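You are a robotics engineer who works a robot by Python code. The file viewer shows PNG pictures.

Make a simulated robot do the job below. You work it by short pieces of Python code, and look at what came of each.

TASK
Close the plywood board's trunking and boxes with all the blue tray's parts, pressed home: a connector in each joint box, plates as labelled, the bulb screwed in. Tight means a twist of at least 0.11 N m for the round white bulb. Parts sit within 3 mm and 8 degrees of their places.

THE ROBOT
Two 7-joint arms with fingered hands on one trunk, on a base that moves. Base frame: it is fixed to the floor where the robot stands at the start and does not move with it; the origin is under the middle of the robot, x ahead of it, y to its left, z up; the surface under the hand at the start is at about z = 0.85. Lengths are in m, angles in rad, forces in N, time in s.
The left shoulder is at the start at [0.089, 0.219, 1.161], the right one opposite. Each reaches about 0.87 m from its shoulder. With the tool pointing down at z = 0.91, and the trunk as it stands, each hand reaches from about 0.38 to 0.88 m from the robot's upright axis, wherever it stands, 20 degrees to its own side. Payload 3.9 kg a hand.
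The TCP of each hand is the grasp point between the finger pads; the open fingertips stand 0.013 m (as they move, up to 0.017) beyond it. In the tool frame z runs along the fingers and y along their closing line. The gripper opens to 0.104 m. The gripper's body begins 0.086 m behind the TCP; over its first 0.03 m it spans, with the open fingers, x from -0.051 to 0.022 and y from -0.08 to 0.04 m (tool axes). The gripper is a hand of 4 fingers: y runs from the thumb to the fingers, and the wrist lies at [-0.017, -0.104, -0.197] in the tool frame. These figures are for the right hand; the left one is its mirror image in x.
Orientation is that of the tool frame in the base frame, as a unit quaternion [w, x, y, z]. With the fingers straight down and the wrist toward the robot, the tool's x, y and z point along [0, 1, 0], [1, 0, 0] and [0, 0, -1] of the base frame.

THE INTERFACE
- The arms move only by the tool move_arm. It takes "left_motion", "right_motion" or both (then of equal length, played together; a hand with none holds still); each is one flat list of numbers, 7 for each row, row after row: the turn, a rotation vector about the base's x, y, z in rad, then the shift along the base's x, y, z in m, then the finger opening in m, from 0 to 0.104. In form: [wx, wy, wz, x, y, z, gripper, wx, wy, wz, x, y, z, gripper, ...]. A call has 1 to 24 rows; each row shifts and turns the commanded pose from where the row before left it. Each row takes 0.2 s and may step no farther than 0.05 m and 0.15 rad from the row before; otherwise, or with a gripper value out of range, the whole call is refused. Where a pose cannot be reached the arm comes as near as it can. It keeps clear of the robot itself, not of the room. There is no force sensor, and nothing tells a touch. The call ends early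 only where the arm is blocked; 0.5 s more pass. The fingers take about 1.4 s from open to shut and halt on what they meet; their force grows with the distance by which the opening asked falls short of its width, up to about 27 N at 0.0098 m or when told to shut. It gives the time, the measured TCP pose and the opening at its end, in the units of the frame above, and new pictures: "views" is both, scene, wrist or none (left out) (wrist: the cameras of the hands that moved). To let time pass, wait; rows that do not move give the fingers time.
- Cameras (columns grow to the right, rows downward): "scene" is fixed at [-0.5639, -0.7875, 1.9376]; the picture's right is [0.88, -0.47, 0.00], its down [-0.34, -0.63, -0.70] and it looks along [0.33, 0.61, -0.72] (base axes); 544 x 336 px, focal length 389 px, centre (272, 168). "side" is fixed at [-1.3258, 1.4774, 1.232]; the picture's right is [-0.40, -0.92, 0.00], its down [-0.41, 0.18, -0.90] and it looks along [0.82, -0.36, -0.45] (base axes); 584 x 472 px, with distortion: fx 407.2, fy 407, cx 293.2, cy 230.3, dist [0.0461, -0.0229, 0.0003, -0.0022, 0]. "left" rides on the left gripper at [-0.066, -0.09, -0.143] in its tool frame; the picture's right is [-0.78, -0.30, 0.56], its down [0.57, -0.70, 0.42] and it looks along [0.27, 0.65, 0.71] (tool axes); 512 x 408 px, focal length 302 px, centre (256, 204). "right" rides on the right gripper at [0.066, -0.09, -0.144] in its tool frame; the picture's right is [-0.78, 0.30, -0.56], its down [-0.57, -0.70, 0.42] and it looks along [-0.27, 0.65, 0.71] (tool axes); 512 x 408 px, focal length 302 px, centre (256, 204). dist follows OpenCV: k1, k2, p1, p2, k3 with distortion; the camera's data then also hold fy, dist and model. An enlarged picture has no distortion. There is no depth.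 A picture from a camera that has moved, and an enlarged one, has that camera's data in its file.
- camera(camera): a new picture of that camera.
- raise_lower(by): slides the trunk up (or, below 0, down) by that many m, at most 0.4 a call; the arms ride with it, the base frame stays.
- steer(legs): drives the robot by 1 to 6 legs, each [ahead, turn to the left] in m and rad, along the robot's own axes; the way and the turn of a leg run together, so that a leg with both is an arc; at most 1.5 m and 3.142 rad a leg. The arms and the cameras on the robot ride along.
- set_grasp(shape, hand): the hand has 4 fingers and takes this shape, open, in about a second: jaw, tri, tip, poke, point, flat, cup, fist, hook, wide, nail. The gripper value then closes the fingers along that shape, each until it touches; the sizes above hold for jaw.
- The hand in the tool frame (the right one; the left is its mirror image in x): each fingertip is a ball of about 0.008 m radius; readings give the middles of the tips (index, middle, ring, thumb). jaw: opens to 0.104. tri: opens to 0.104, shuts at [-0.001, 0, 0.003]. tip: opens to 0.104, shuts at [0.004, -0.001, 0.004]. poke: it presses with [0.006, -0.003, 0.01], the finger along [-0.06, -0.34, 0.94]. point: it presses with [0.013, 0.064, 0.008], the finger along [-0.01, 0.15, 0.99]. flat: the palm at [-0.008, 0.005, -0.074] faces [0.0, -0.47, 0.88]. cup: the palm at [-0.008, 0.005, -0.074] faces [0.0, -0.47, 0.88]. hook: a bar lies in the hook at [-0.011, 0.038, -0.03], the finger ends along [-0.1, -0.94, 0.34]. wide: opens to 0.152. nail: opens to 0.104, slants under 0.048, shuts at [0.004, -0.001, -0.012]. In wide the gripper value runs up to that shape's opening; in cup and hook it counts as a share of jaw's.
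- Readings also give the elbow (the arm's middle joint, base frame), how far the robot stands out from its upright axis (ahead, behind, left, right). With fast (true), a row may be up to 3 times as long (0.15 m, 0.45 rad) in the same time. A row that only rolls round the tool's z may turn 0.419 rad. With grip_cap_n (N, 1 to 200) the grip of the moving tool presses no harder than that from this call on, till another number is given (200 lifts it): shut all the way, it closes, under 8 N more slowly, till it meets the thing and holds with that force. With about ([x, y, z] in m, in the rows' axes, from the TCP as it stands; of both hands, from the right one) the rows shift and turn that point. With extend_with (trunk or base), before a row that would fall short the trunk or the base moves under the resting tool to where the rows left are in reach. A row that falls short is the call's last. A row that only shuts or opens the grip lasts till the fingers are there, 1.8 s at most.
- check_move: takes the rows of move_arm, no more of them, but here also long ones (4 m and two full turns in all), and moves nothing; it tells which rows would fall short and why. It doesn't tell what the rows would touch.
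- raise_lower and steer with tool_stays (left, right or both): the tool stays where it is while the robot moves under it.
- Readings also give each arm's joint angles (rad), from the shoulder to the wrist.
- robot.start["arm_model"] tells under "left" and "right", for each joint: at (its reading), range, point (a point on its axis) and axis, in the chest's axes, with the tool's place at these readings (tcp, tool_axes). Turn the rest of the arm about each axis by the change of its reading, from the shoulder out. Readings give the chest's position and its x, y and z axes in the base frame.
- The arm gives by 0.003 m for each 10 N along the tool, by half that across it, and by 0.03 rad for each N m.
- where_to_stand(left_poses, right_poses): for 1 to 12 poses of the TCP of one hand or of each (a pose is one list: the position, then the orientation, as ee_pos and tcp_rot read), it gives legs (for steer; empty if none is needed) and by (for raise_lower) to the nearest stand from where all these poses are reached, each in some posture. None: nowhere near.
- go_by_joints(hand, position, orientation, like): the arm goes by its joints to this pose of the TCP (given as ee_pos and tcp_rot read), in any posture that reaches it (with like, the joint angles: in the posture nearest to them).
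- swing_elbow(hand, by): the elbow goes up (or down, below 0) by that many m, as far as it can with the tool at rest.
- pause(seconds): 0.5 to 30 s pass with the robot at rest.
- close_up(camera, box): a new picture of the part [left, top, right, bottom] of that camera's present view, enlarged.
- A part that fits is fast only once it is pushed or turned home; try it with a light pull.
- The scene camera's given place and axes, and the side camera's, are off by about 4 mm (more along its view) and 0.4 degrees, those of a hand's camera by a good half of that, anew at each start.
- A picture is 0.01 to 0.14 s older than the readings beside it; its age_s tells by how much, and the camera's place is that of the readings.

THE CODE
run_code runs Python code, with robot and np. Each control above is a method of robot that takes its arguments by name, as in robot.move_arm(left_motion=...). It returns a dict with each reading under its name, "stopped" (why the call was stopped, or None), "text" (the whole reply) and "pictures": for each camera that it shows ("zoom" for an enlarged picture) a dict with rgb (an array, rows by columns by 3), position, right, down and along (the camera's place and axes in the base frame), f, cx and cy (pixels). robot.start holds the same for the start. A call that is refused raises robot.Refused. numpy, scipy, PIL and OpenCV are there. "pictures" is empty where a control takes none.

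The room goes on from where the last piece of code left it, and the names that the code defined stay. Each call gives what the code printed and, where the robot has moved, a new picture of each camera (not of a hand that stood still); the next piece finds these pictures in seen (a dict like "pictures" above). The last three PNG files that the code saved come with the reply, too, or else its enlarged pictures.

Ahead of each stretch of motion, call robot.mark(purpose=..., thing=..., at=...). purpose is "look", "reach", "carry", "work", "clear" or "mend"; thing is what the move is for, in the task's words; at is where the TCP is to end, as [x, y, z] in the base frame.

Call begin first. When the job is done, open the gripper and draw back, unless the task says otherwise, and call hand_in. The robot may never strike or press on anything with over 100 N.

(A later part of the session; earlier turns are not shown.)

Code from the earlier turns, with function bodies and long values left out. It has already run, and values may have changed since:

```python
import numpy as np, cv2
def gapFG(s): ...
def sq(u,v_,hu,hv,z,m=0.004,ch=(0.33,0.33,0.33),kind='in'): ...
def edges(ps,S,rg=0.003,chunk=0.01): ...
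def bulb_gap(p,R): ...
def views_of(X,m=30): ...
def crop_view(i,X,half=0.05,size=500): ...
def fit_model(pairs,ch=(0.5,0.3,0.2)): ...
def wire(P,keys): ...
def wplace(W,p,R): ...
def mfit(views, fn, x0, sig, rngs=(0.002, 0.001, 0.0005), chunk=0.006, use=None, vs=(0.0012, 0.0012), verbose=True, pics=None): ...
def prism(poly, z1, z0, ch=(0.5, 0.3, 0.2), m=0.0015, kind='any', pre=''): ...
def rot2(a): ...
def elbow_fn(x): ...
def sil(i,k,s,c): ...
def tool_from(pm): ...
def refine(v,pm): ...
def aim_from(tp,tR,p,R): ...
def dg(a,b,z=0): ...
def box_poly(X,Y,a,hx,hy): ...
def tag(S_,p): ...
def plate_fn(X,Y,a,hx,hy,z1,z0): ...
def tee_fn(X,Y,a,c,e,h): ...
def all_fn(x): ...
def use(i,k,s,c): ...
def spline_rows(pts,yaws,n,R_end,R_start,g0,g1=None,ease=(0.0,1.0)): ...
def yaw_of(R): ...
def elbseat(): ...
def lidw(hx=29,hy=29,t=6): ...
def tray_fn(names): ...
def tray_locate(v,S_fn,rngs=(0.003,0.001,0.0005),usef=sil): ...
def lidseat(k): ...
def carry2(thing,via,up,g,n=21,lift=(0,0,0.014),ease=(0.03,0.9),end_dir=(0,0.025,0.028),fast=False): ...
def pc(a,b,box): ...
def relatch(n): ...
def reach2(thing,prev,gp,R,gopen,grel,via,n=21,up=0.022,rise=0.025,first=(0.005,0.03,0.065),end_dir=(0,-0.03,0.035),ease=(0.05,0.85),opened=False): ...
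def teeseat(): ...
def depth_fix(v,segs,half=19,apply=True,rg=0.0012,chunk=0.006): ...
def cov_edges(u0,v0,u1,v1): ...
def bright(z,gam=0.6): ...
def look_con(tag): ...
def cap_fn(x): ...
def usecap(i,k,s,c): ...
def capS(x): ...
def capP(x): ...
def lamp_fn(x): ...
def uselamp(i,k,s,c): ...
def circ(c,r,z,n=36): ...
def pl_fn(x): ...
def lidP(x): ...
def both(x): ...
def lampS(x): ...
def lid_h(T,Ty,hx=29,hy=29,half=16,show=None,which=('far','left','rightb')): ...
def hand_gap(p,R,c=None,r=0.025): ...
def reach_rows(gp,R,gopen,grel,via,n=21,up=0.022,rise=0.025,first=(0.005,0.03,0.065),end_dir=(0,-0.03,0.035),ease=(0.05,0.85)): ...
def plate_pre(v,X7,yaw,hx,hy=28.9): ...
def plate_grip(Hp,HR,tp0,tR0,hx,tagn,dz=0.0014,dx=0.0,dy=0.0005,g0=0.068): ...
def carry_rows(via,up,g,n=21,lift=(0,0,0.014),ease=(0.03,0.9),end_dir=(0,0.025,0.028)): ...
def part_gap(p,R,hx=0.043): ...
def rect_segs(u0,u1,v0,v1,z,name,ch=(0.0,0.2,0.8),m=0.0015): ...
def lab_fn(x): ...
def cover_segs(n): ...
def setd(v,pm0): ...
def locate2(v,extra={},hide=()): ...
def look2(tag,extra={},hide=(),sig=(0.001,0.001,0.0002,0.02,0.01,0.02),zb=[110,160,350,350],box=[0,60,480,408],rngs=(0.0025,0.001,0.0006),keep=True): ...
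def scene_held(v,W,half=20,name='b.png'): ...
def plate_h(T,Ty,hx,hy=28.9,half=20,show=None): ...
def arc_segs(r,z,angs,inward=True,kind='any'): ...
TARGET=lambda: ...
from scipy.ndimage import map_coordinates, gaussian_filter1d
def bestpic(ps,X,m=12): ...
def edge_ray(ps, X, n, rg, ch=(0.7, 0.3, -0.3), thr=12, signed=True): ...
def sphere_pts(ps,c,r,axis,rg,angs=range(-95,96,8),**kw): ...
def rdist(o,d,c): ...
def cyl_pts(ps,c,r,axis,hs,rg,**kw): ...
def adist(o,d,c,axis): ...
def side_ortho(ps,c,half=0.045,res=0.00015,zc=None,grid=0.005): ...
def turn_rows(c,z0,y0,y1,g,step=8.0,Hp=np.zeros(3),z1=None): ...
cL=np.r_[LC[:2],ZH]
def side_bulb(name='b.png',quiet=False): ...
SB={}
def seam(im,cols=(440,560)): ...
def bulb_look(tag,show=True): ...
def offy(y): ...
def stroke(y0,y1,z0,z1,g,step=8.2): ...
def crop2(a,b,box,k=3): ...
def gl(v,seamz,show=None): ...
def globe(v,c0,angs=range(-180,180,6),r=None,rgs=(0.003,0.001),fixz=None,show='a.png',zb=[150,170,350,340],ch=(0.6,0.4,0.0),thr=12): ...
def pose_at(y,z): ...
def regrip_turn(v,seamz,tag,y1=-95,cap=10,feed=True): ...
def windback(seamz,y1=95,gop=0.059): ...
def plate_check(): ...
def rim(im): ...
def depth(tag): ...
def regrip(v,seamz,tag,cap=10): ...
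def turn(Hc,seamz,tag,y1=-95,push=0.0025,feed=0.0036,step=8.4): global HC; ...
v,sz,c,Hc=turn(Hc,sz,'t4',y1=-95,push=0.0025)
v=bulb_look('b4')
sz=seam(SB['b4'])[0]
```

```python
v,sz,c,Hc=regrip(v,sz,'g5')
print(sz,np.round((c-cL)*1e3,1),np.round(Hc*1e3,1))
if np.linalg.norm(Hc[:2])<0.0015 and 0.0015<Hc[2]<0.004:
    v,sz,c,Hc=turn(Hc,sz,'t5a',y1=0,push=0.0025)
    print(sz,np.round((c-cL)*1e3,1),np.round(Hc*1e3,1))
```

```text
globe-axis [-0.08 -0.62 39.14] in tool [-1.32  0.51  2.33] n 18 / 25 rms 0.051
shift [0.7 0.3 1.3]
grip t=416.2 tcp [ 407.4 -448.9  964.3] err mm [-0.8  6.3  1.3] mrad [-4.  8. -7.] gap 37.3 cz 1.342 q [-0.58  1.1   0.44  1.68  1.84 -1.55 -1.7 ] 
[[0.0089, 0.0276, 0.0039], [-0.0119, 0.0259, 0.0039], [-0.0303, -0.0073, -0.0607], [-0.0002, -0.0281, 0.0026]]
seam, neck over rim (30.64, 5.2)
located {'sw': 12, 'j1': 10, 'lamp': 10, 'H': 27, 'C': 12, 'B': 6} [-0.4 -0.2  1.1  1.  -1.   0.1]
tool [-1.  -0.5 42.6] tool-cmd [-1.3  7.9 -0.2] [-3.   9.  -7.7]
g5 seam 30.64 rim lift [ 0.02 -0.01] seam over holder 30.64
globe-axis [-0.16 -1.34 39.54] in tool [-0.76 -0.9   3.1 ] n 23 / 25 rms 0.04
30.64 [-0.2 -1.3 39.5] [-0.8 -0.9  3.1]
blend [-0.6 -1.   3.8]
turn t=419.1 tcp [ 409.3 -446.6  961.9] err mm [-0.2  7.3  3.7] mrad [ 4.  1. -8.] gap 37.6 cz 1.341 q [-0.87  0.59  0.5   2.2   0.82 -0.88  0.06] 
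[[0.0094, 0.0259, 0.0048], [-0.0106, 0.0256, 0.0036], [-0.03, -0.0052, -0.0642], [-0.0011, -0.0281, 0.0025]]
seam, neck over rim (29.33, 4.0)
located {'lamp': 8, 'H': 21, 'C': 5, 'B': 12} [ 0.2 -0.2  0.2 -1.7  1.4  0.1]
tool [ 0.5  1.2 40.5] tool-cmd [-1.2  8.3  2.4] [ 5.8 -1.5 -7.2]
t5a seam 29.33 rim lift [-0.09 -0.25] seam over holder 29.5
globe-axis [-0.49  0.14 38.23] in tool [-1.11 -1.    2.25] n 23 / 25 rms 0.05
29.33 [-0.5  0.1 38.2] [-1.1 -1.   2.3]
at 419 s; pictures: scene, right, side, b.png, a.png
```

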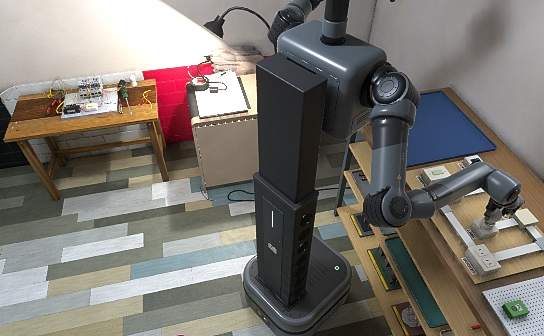

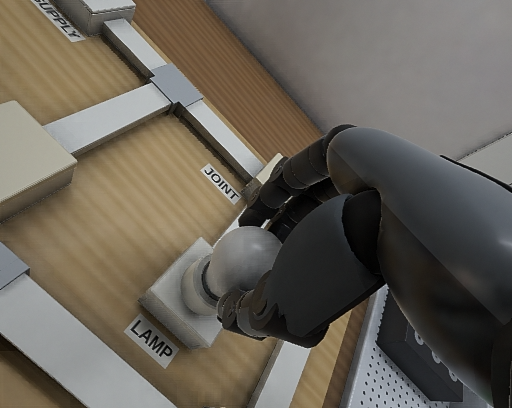

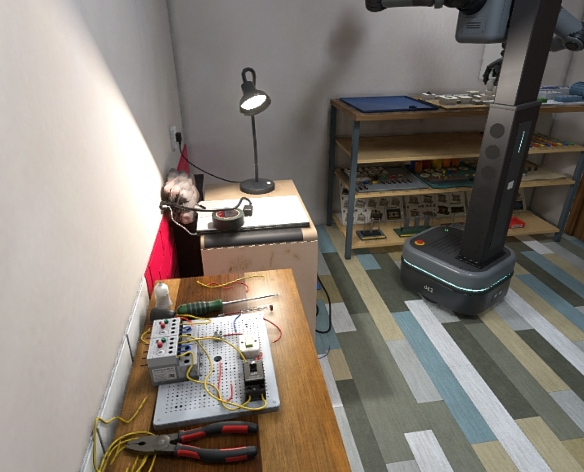

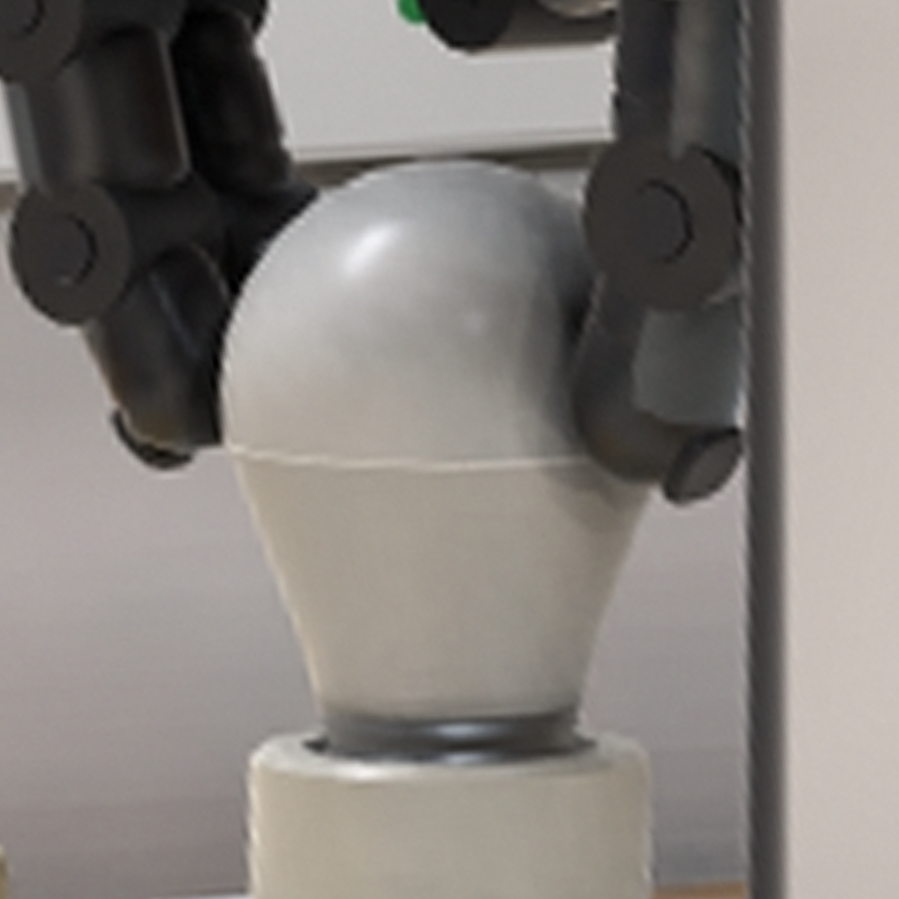

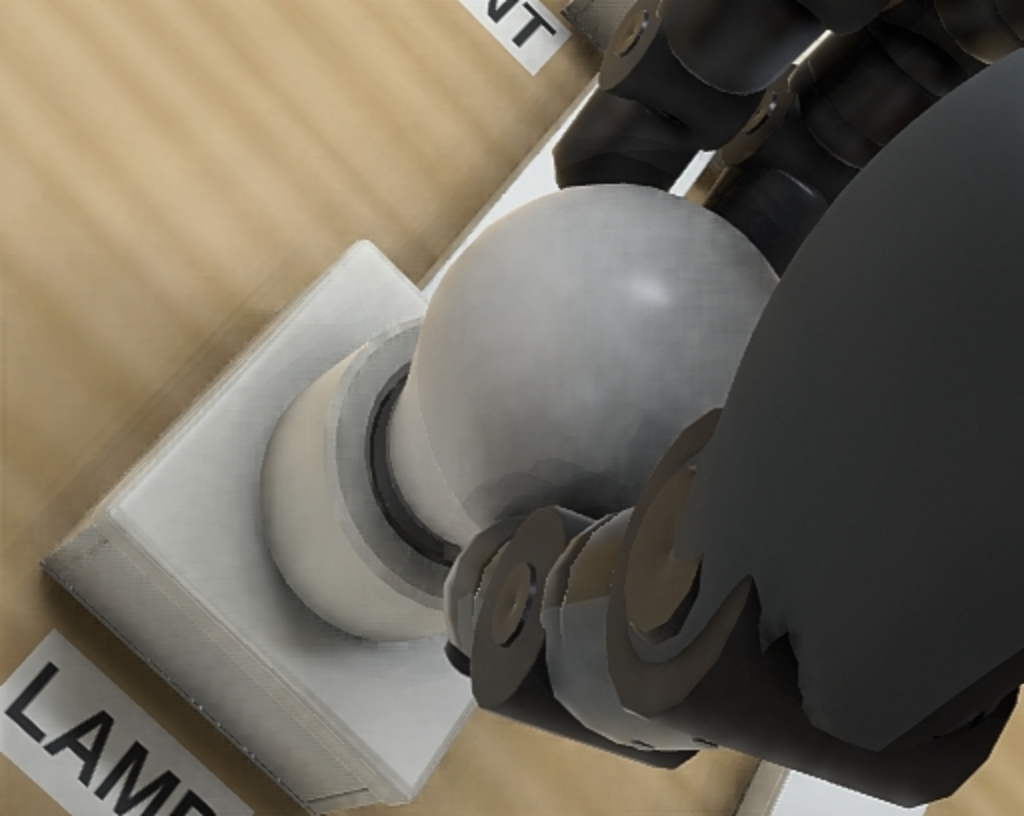

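```python
v,sz,c,Hc=turn(Hc,sz,'t5b',y1=-95,push=0.0025)
print(sz,np.round((c-cL)*1e3,1),np.round(Hc*1e3,1))
```

```text
blend [-0.1 -0.4  1.2]
turn t=421.9 tcp [ 409.3 -447.7  958.9] err mm [0.4 8.9 2.9] mrad [ 6. -8. -3.] gap 38.1 cz 1.342 q [-0.32  0.19  0.34  2.05 -0.36 -1.79  1.48] 
[[0.0094, 0.0259, 0.0048], [-0.0106, 0.0256, 0.0036], [-0.03, -0.0052, -0.0642], [-0.0001, -0.0273, 0.0021]]
seam, neck over rim (28.46, 3.7)
located {'lamp': 3, 'H': 11, 'C': 19, 'B': 16} [ 0.1 -0.8 -1.2 -0.2  0.3  0.7]
tool [ 0.9 -0.3 39. ] tool-cmd [-0.1  9.5  3.1] [  3.3 -10.5  -5.5]
t5b seam 28.46 rim lift [-0.01  1.18] seam over holder 27.87
globe-axis [ 0.24  0.68 37.36] in tool [-0.75 -0.92  1.63] n 25 / 25 rms 0.039
28.46 [ 0.2  0.7 37.4] [-0.7 -0.9  1.6]
at 422 s; pictures: scene, right, side, b.png, a.png
```

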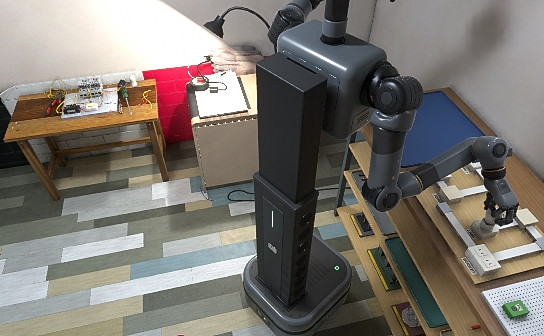

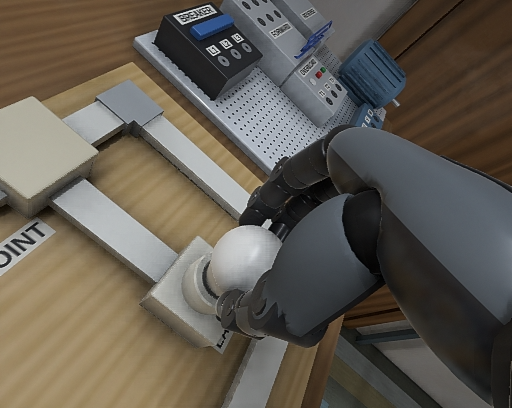

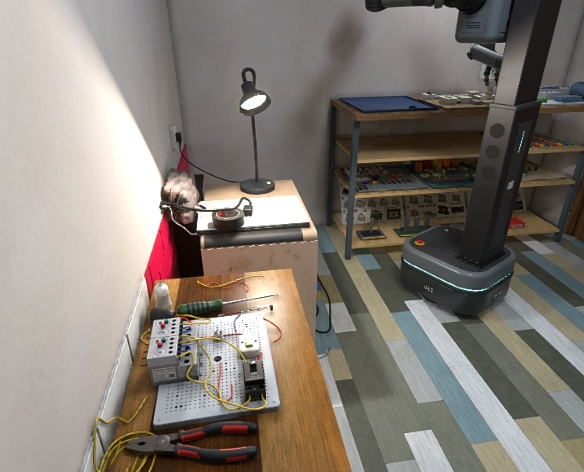

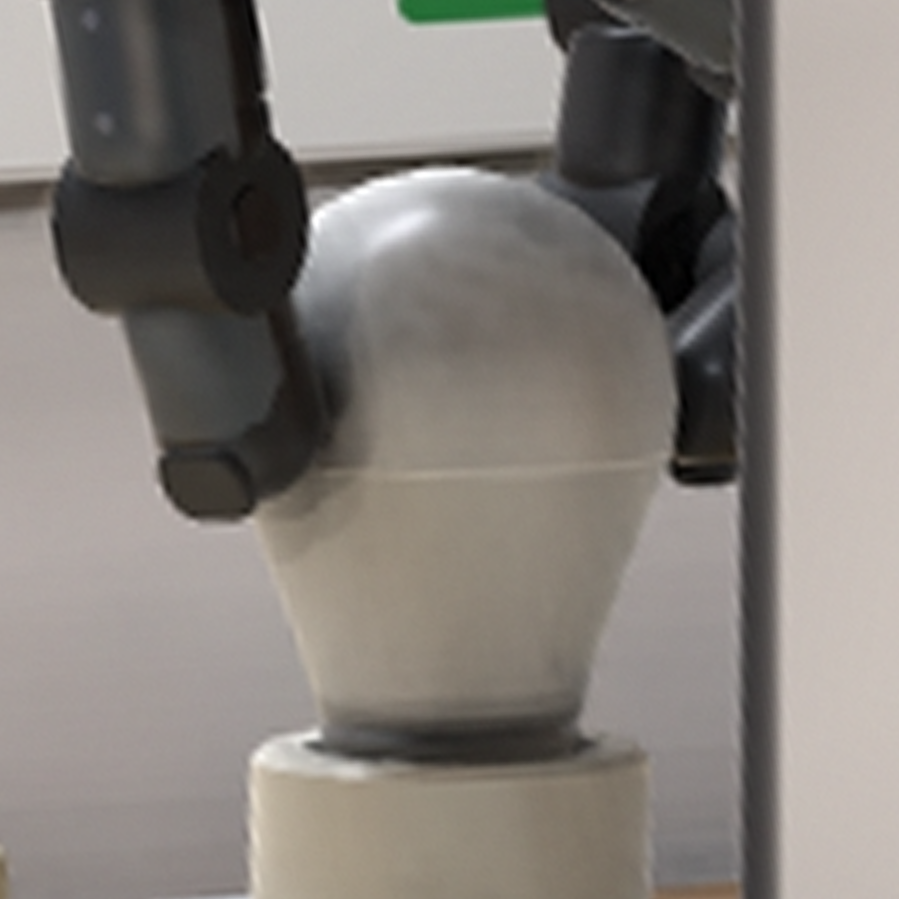

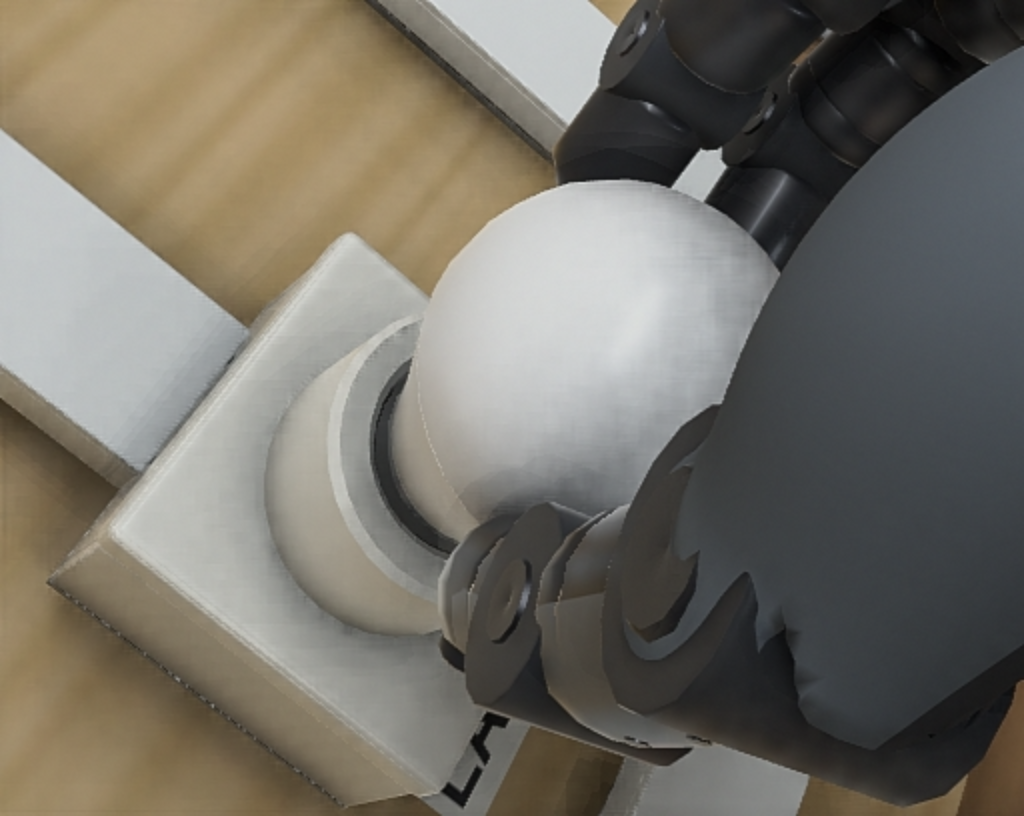

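```python
windback(sz)
v=bulb_look('b5'); sz=seam(SB['b5'])[0]; depth('b5'); _=plate_check()
```

```text
back t=426.2 tcp [ 407.8 -448.3  960.1] err mm [0.3 7.2 0.1] mrad [-4.  8. -5.] gap 52.4 cz 1.341 q [-0.58  1.11  0.43  1.67  1.85 -1.53 -1.71] 
seam, neck over rim (28.52, 3.3)
located {'sw': 10, 'j1': 11, 'lamp': 10, 'H': 26, 'C': 13, 'B': 6} [ 0.2 -0.1  0.2 -0.4 -0.4  0.7]
tool [-0.7 -0.7 38.9] tool-cmd [-0.4  8.  -0.9] [-2.7  7.5 -4.4]
b5 seam 28.52 rim lift [-0.03 -0.05] seam over holder 28.56
{'+yt': [0.2, 1.1, -2.7], '-yb': [1.7, 1.8, 0.0, -0.1], '+xt': [0.5, 0.3, 0.1, 0.1, 2.9], '-xb': []}
at 426 s; pictures: scene, right, side, b.png, a.png, c.png
```

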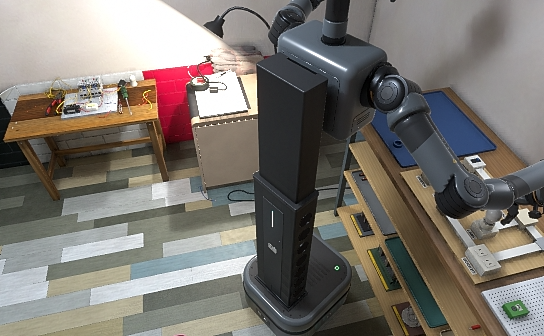

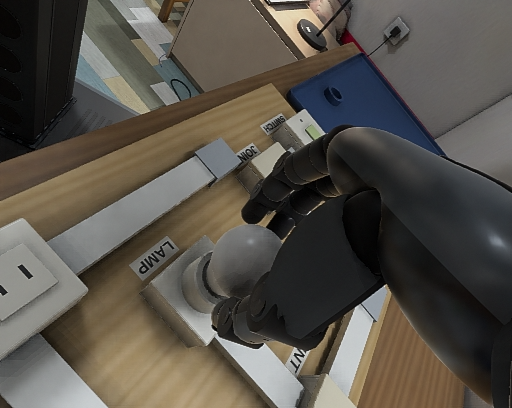

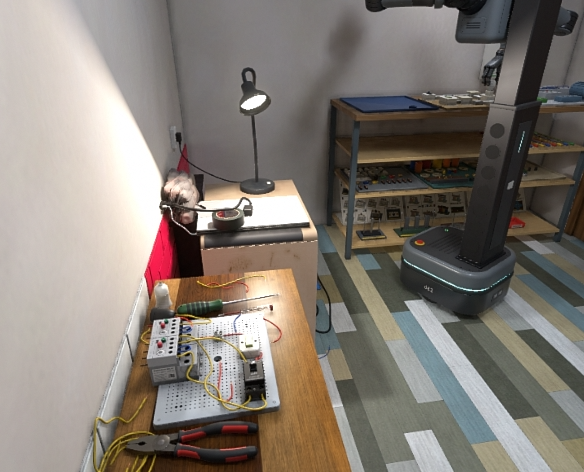

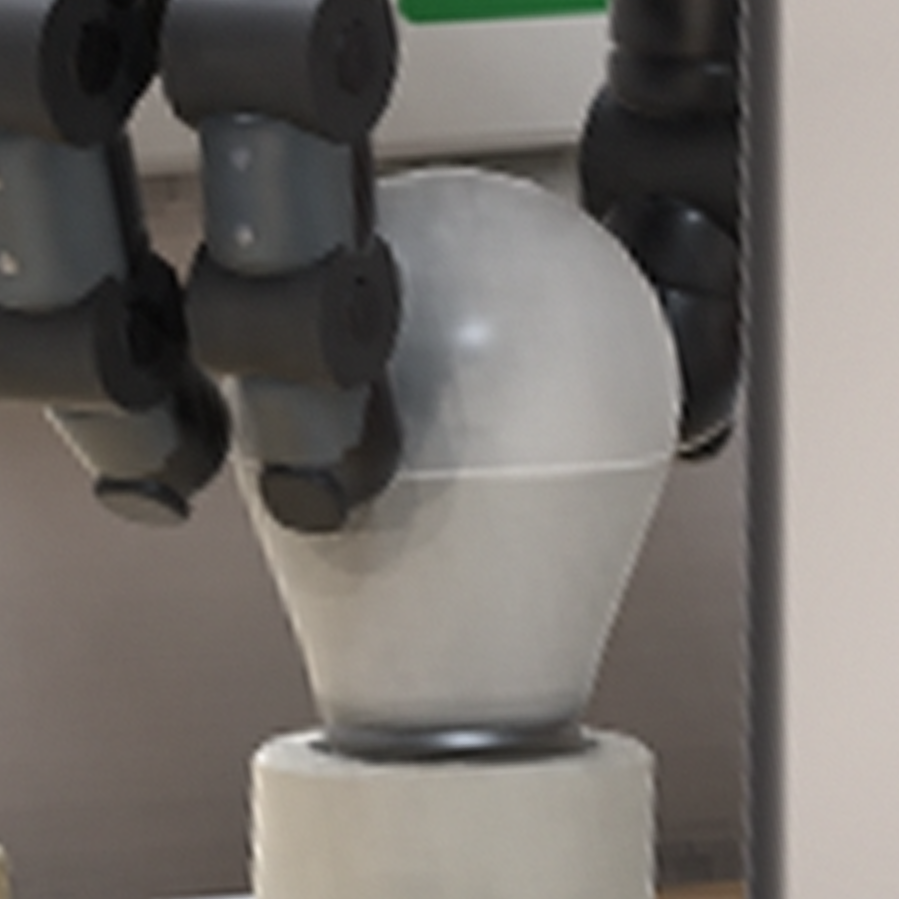

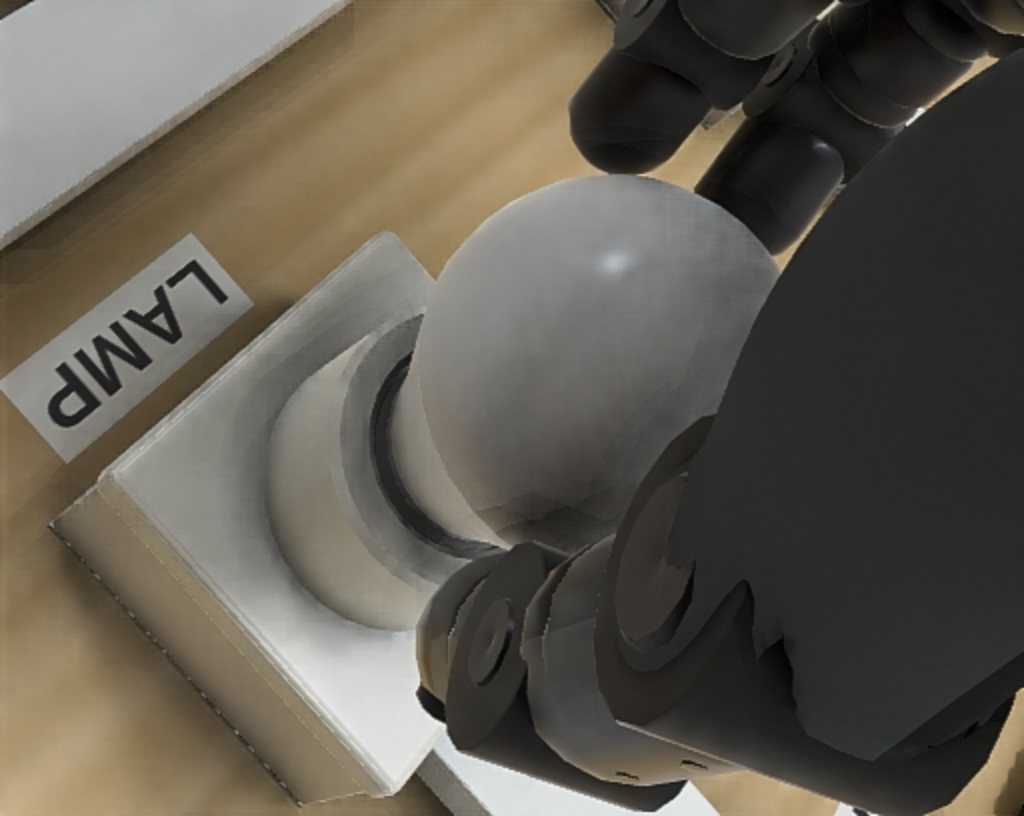

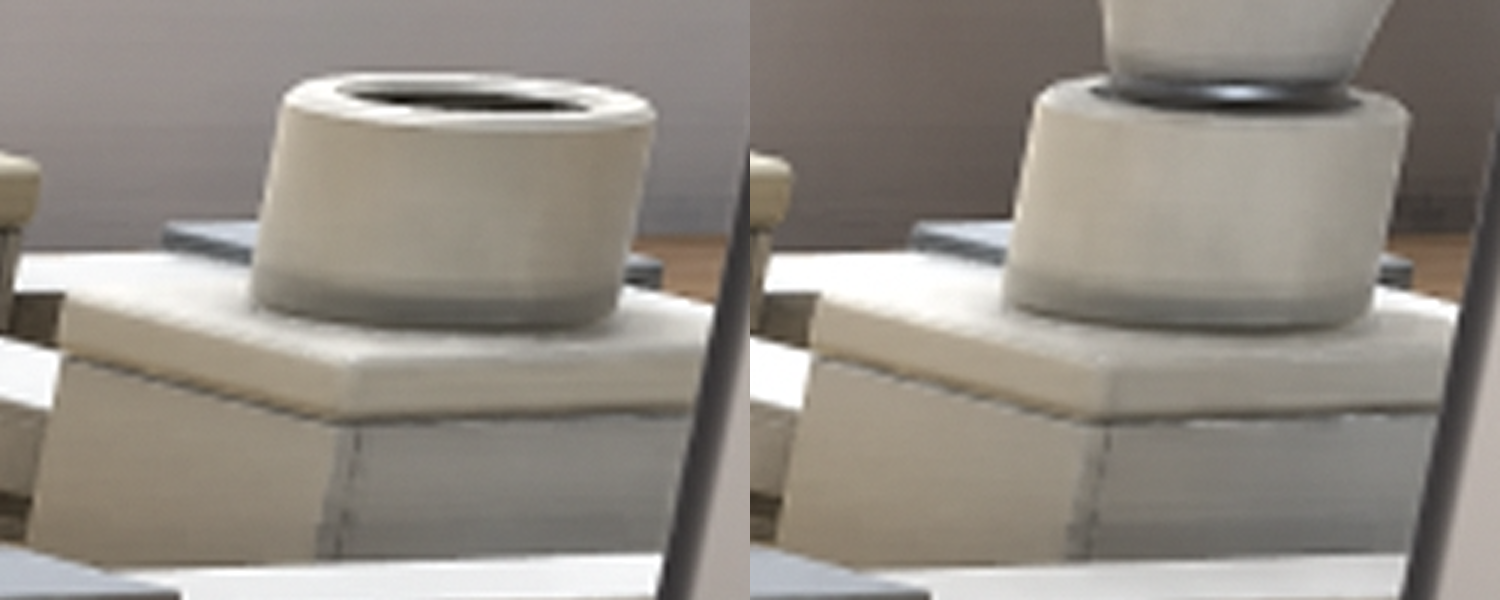

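```python
v,sz,c,Hc=regrip(v,sz,'g6')
print(sz,np.round((c-cL)*1e3,1),np.round(Hc*1e3,1))
if np.linalg.norm(Hc[:2])<0.0017 and 0.0015<Hc[2]<0.004:
    v,sz,c,Hc=turn(Hc,sz,'t6a',y1=32,push=0.0025)
    print(sz,np.round((c-cL)*1e3,1),np.round(Hc*1e3,1))
```

```text
globe-axis [-0.29 -1.06 37.42] in tool [-0.42 -0.39  1.49] n 21 / 25 rms 0.068
shift [ 0.1 -0.5  2.1]
grip t=427.7 tcp [ 407.9 -449.4  962.2] err mm [0.4 6.6 0.1] mrad [-2.  6. -9.] gap 37.7 cz 1.341 q [-0.59  1.11  0.44  1.67  1.86 -1.54 -1.7 ] 
[[0.0081, 0.0272, 0.0037], [-0.0106, 0.0266, 0.0039], [-0.0297, -0.0072, -0.0597], [0.0005, -0.0284, 0.003]]
seam, neck over rim (28.61, 3.5)
located {'sw': 13, 'j1': 12, 'lamp': 10, 'H': 30, 'C': 12, 'B': 6} [ 0.1 -0.4  0.4 -0.9 -0.5  1. ]
tool [-1.2 -1.3 41. ] tool-cmd [-0.9  7.9 -0.9] [-2.9  9.3 -7.7]
g6 seam 28.61 rim lift [-0.01  0.06] seam over holder 28.58
globe-axis [-0.3  -1.5  37.51] in tool [-0.92 -0.24  3.52] n 24 / 25 rms 0.065
28.61 [-0.3 -1.5 37.5] [-0.9 -0.2  3.5]
blend [-1.2 -1.1  4.5]
turn t=429.8 tcp [ 407.5 -447.4  959.8] err mm [-1.2  6.4  2.9] mrad [ -3.   4. -10.] gap 38.4 cz 1.343 q [-0.92  0.85  0.57  2.04  1.48 -0.89 -0.68] 
[[0.0083, 0.025, 0.0035], [-0.0109, 0.0265, 0.0038], [-0.0301, -0.005, -0.0642], [0.0005, -0.0284, 0.003]]
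seam, neck over rim (27.91, 3.9)
located {'sw': 6, 'j1': 14, 'lamp': 11, 'H': 26, 'C': 1, 'B': 16} [-0.1  0.2  0.9 -0.9  0.1  1. ]
tool [-0.8  0.8 38.9] tool-cmd [-1.7  7.9  2.1] [-1.6  4.9 -7.4]
t6a seam 27.91 rim lift [-0.04 -0.17] seam over holder 28.01
globe-axis [-0.69 -0.44 36.81] in tool [-1.16 -0.56  2.08] n 24 / 25 rms 0.063
27.91 [-0.7 -0.4 36.8] [-1.2 -0.6  2.1]
at 430 s; pictures: scene, right, side, b.png, a.png
```

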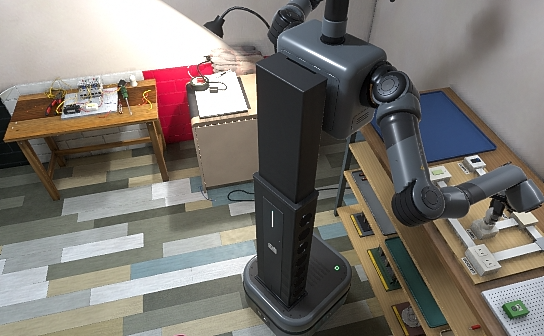

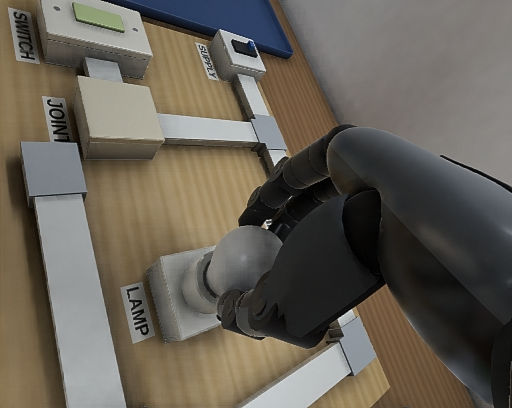

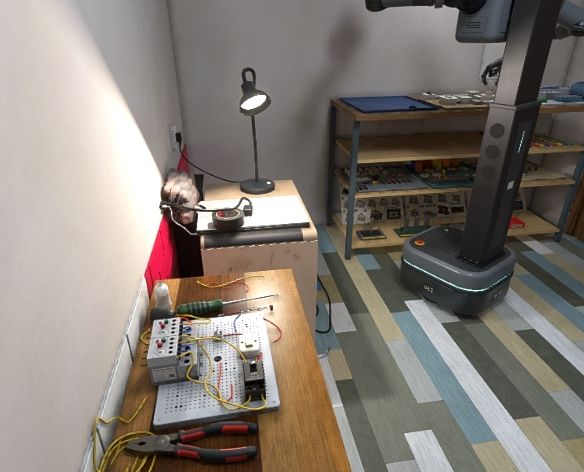

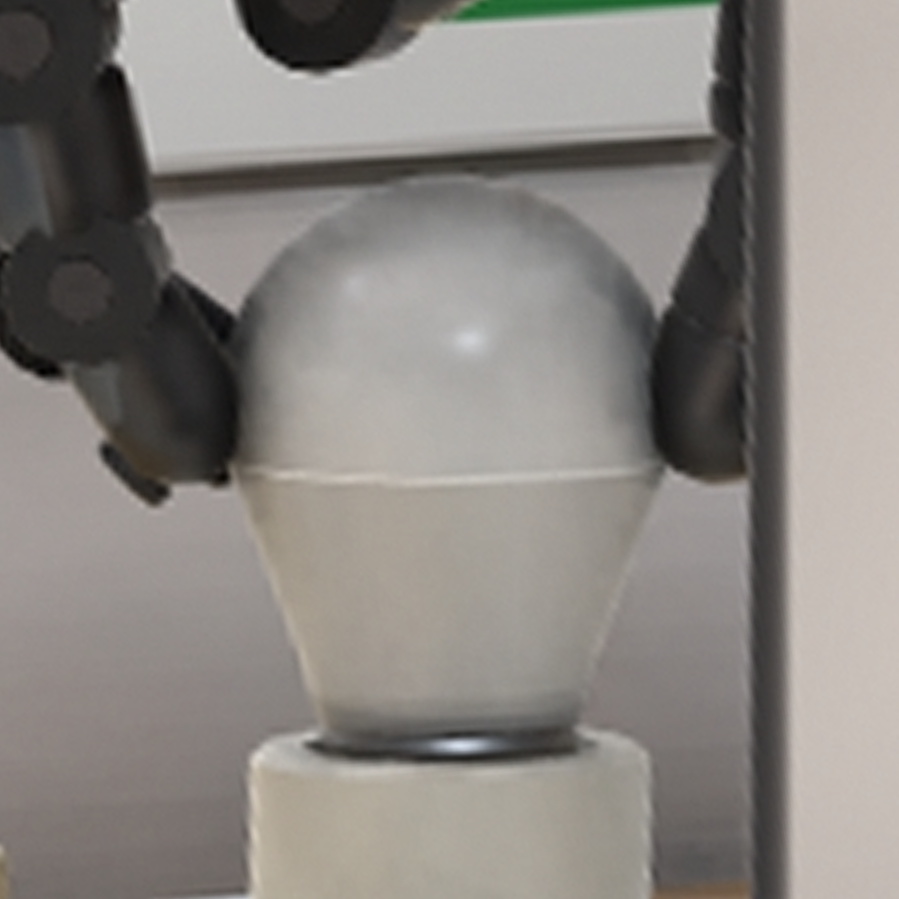

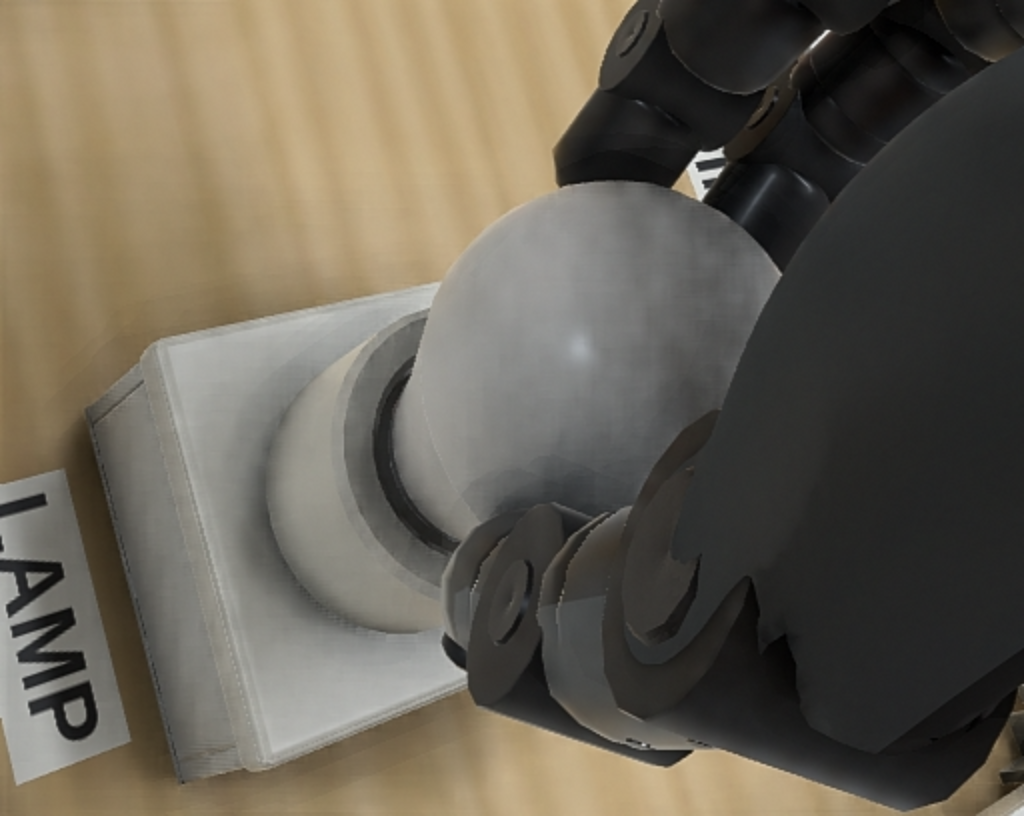

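```python
v,sz,c,Hc=turn(Hc,sz,'t6b',y1=-32,push=0.002)
print(sz,np.round((c-cL)*1e3,1),np.round(Hc*1e3,1))
```

```text
blend [-0.1 -0.4  1. ]
turn t=431.8 tcp [ 407.7 -446.8  958.9] err mm [-1.7  7.4  3.6] mrad [ 5. -4.  1.] gap 38.3 cz 1.341 q [-0.72  0.34  0.4   2.25  0.22 -1.11  0.62] 
[[0.0083, 0.025, 0.0035], [-0.0115, 0.027, 0.0047], [-0.0301, -0.005, -0.0642], [-0.0011, -0.0279, 0.0024]]
seam, neck over rim (41.12, 17.1)
located {'lamp': 10, 'H': 16, 'C': 12, 'B': 5} [-0.5  0.1 -0.5  0.4  0.1 -0.4]
tool [ 0.7  2.1 38.8] tool-cmd [-0.9  9.5  3.7] [ 5.  -5.7 -1.6]
t6b seam 41.12 rim lift [-0.02 -0.45] seam over holder 41.36
globe-axis [-1.05  0.48 50.02] in tool [ -2.22  -0.62 -11.24] n 5 / 13 rms 0.057
41.12 [-1.1  0.5 50. ] [ -2.2  -0.6 -11.2]
at 432 s; pictures: scene, right, side, b.png, a.png
```

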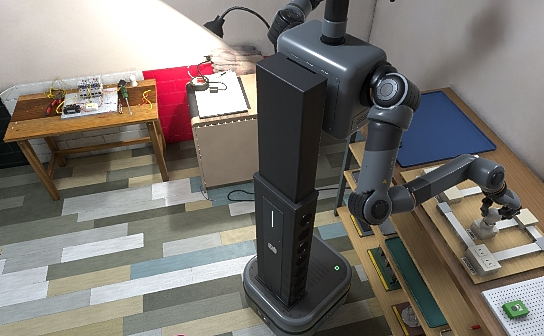

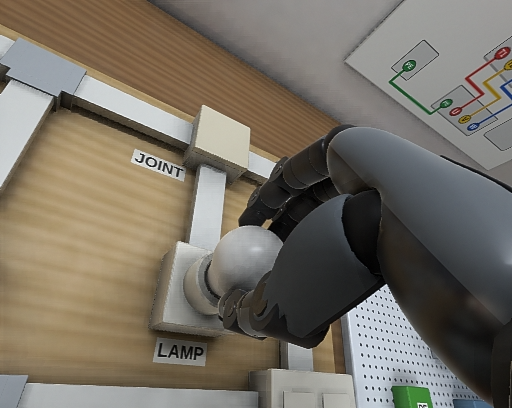

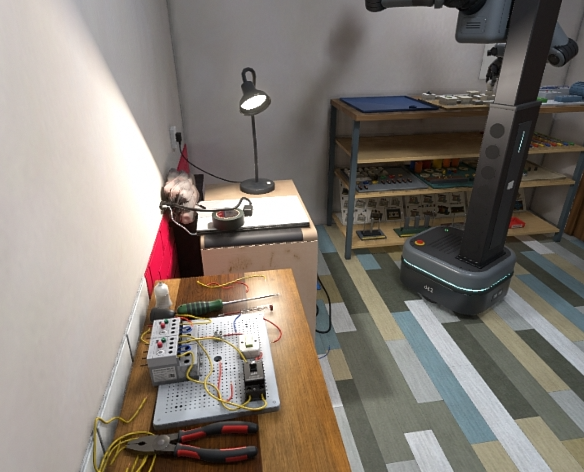

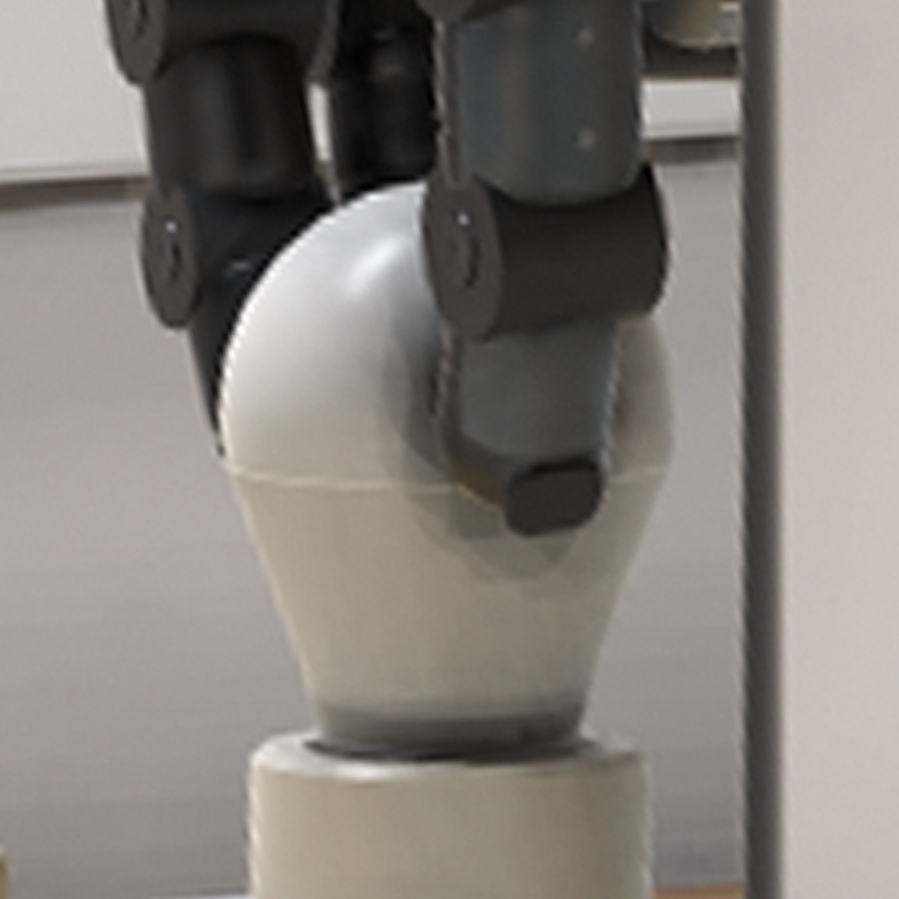

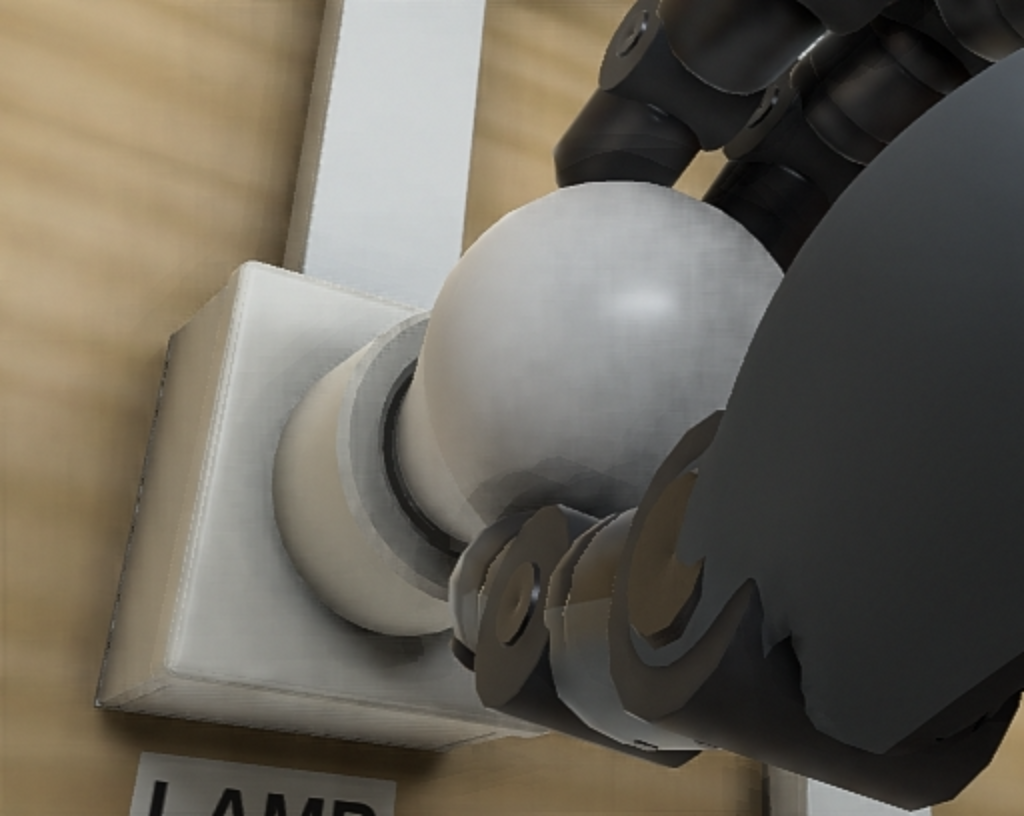

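```python
def seam2(im,cols,lo=440,hi=530):
    g=im[:,cols[0]:cols[1]].astype(np.float32).mean(axis=(1,2)); d=gaussian_filter1d(g,2.5)-gaussian_filter1d(g,12)
    k=np.argmax(d[lo:hi])+lo; ks=k+0.5*(d[k-1]-d[k+1])/(d[k-1]-2*d[k]+d[k+1]); return round(float(75.7-ks*0.1),2),round(float(d[k]),1)
for t in ('t5a','t5b','b5','g6','t6a','t6b'):
    print(t,[seam2(SB[t],c_) for c_ in ((260,320),(320,380),(380,440),(440,500),(500,560),(600,650))])
```

```text
t5a [(29.94, 9.5), (29.45, 9.9), (29.4, 8.6), (29.19, 13.4), (29.48, 12.2), (26.93, 5.6)]
t5b [(25.44, 4.7), (28.41, 7.7), (28.23, 7.9), (28.4, 8.2), (28.59, 6.4), (29.27, 7.8)]
b5 [(29.95, 9.0), (31.61, 2.1), (28.24, 11.9), (28.42, 13.9), (28.69, 11.4), (29.32, 13.3)]
g6 [(25.88, 6.6), (24.27, 10.5), (24.47, 6.0), (28.47, 16.7), (28.79, 14.1), (29.35, 12.3)]
t6a [(28.29, 14.3), (27.92, 14.2), (27.66, 11.3), (27.79, 15.4), (28.08, 11.6), (28.64, 11.2)]
t6b [(27.75, 7.1), (27.28, 7.2), (27.05, 5.5), (26.78, 2.9), (30.76, 6.7), (27.97, 2.6)]
at 432 s; pictures: none, as the robot has not moved
```

```python
SEXP=[27.3]
def seam(im,cols=None):
    e=SEXP[0]; out=[]
    for c_,o in (((260,320),0.42),((320,380),0.0),((380,440),-0.25),((440,500),-0.13),((500,560),0.15),((600,650),0.72)):
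        lo=int((75.7-(e+o+0.9))*10); hi=int((75.7-(e+o-2.6))*10)
        s,q=seam2(im,c_,lo,hi)
        if q>5: out.append(s-o)
    out=np.array(out); m=np.median(out); g=out[abs(out-m)<0.35]
    return round(float(g.mean() if len(g) else m),2),np.round(out,2).tolist()
print(seam(SB['t6b']),seam(SB['t6a']))
sz=seam(SB['t6b'])[0]; c,Hc=gl(v,sz)
v,sz,c,Hc=turn(Hc,sz,'t6c',y1=-95,push=0.002); SEXP[0]=sz
print(sz,np.round((c-cL)*1e3,1),np.round(Hc*1e3,1))
```

```text
(27.3, [27.33, 27.28, 27.3]) (27.91, [27.87, 27.92, 27.91, 27.92, 27.93, 27.92])
globe-axis [-0.11  0.52 36.2 ] in tool [-1.78  0.12  2.59] n 24 / 25 rms 0.061
blend [ 0.2 -0.9 -0.5]
turn t=433.8 tcp [ 407.2 -447.8  958.9] err mm [-2.4  7.8  3.7] mrad [  4. -10.  -3.] gap 37.4 cz 1.341 q [-0.34  0.21  0.32  2.05 -0.34 -1.79  1.5 ] 
[[0.0091, 0.0279, 0.0042], [-0.011, 0.0237, 0.0024], [-0.0301, -0.005, -0.0642], [-0.0012, -0.026, 0.0023]]
seam, neck over rim (25.56, [25.56])
located {'lamp': 3, 'H': 8, 'C': 18, 'B': 21} [-0.3 -0.6  0.1 -0.7  0.4  1.6]
tool [ 0.1  0.1 37. ] tool-cmd [-1.7  8.8  1.9] [ -0.2 -10.4  -4.4]
t6c seam 25.56 rim lift [1.19 1.45] seam over holder 24.24
globe-axis [ 3.27 -2.28 34.46] in tool [3.38 2.05 2.53] n 6 / 16 rms 0.074
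25.56 [ 3.3 -2.3 34.5] [3.4 2.1 2.5]
at 434 s; pictures: scene, right, side, b.png, a.png
```

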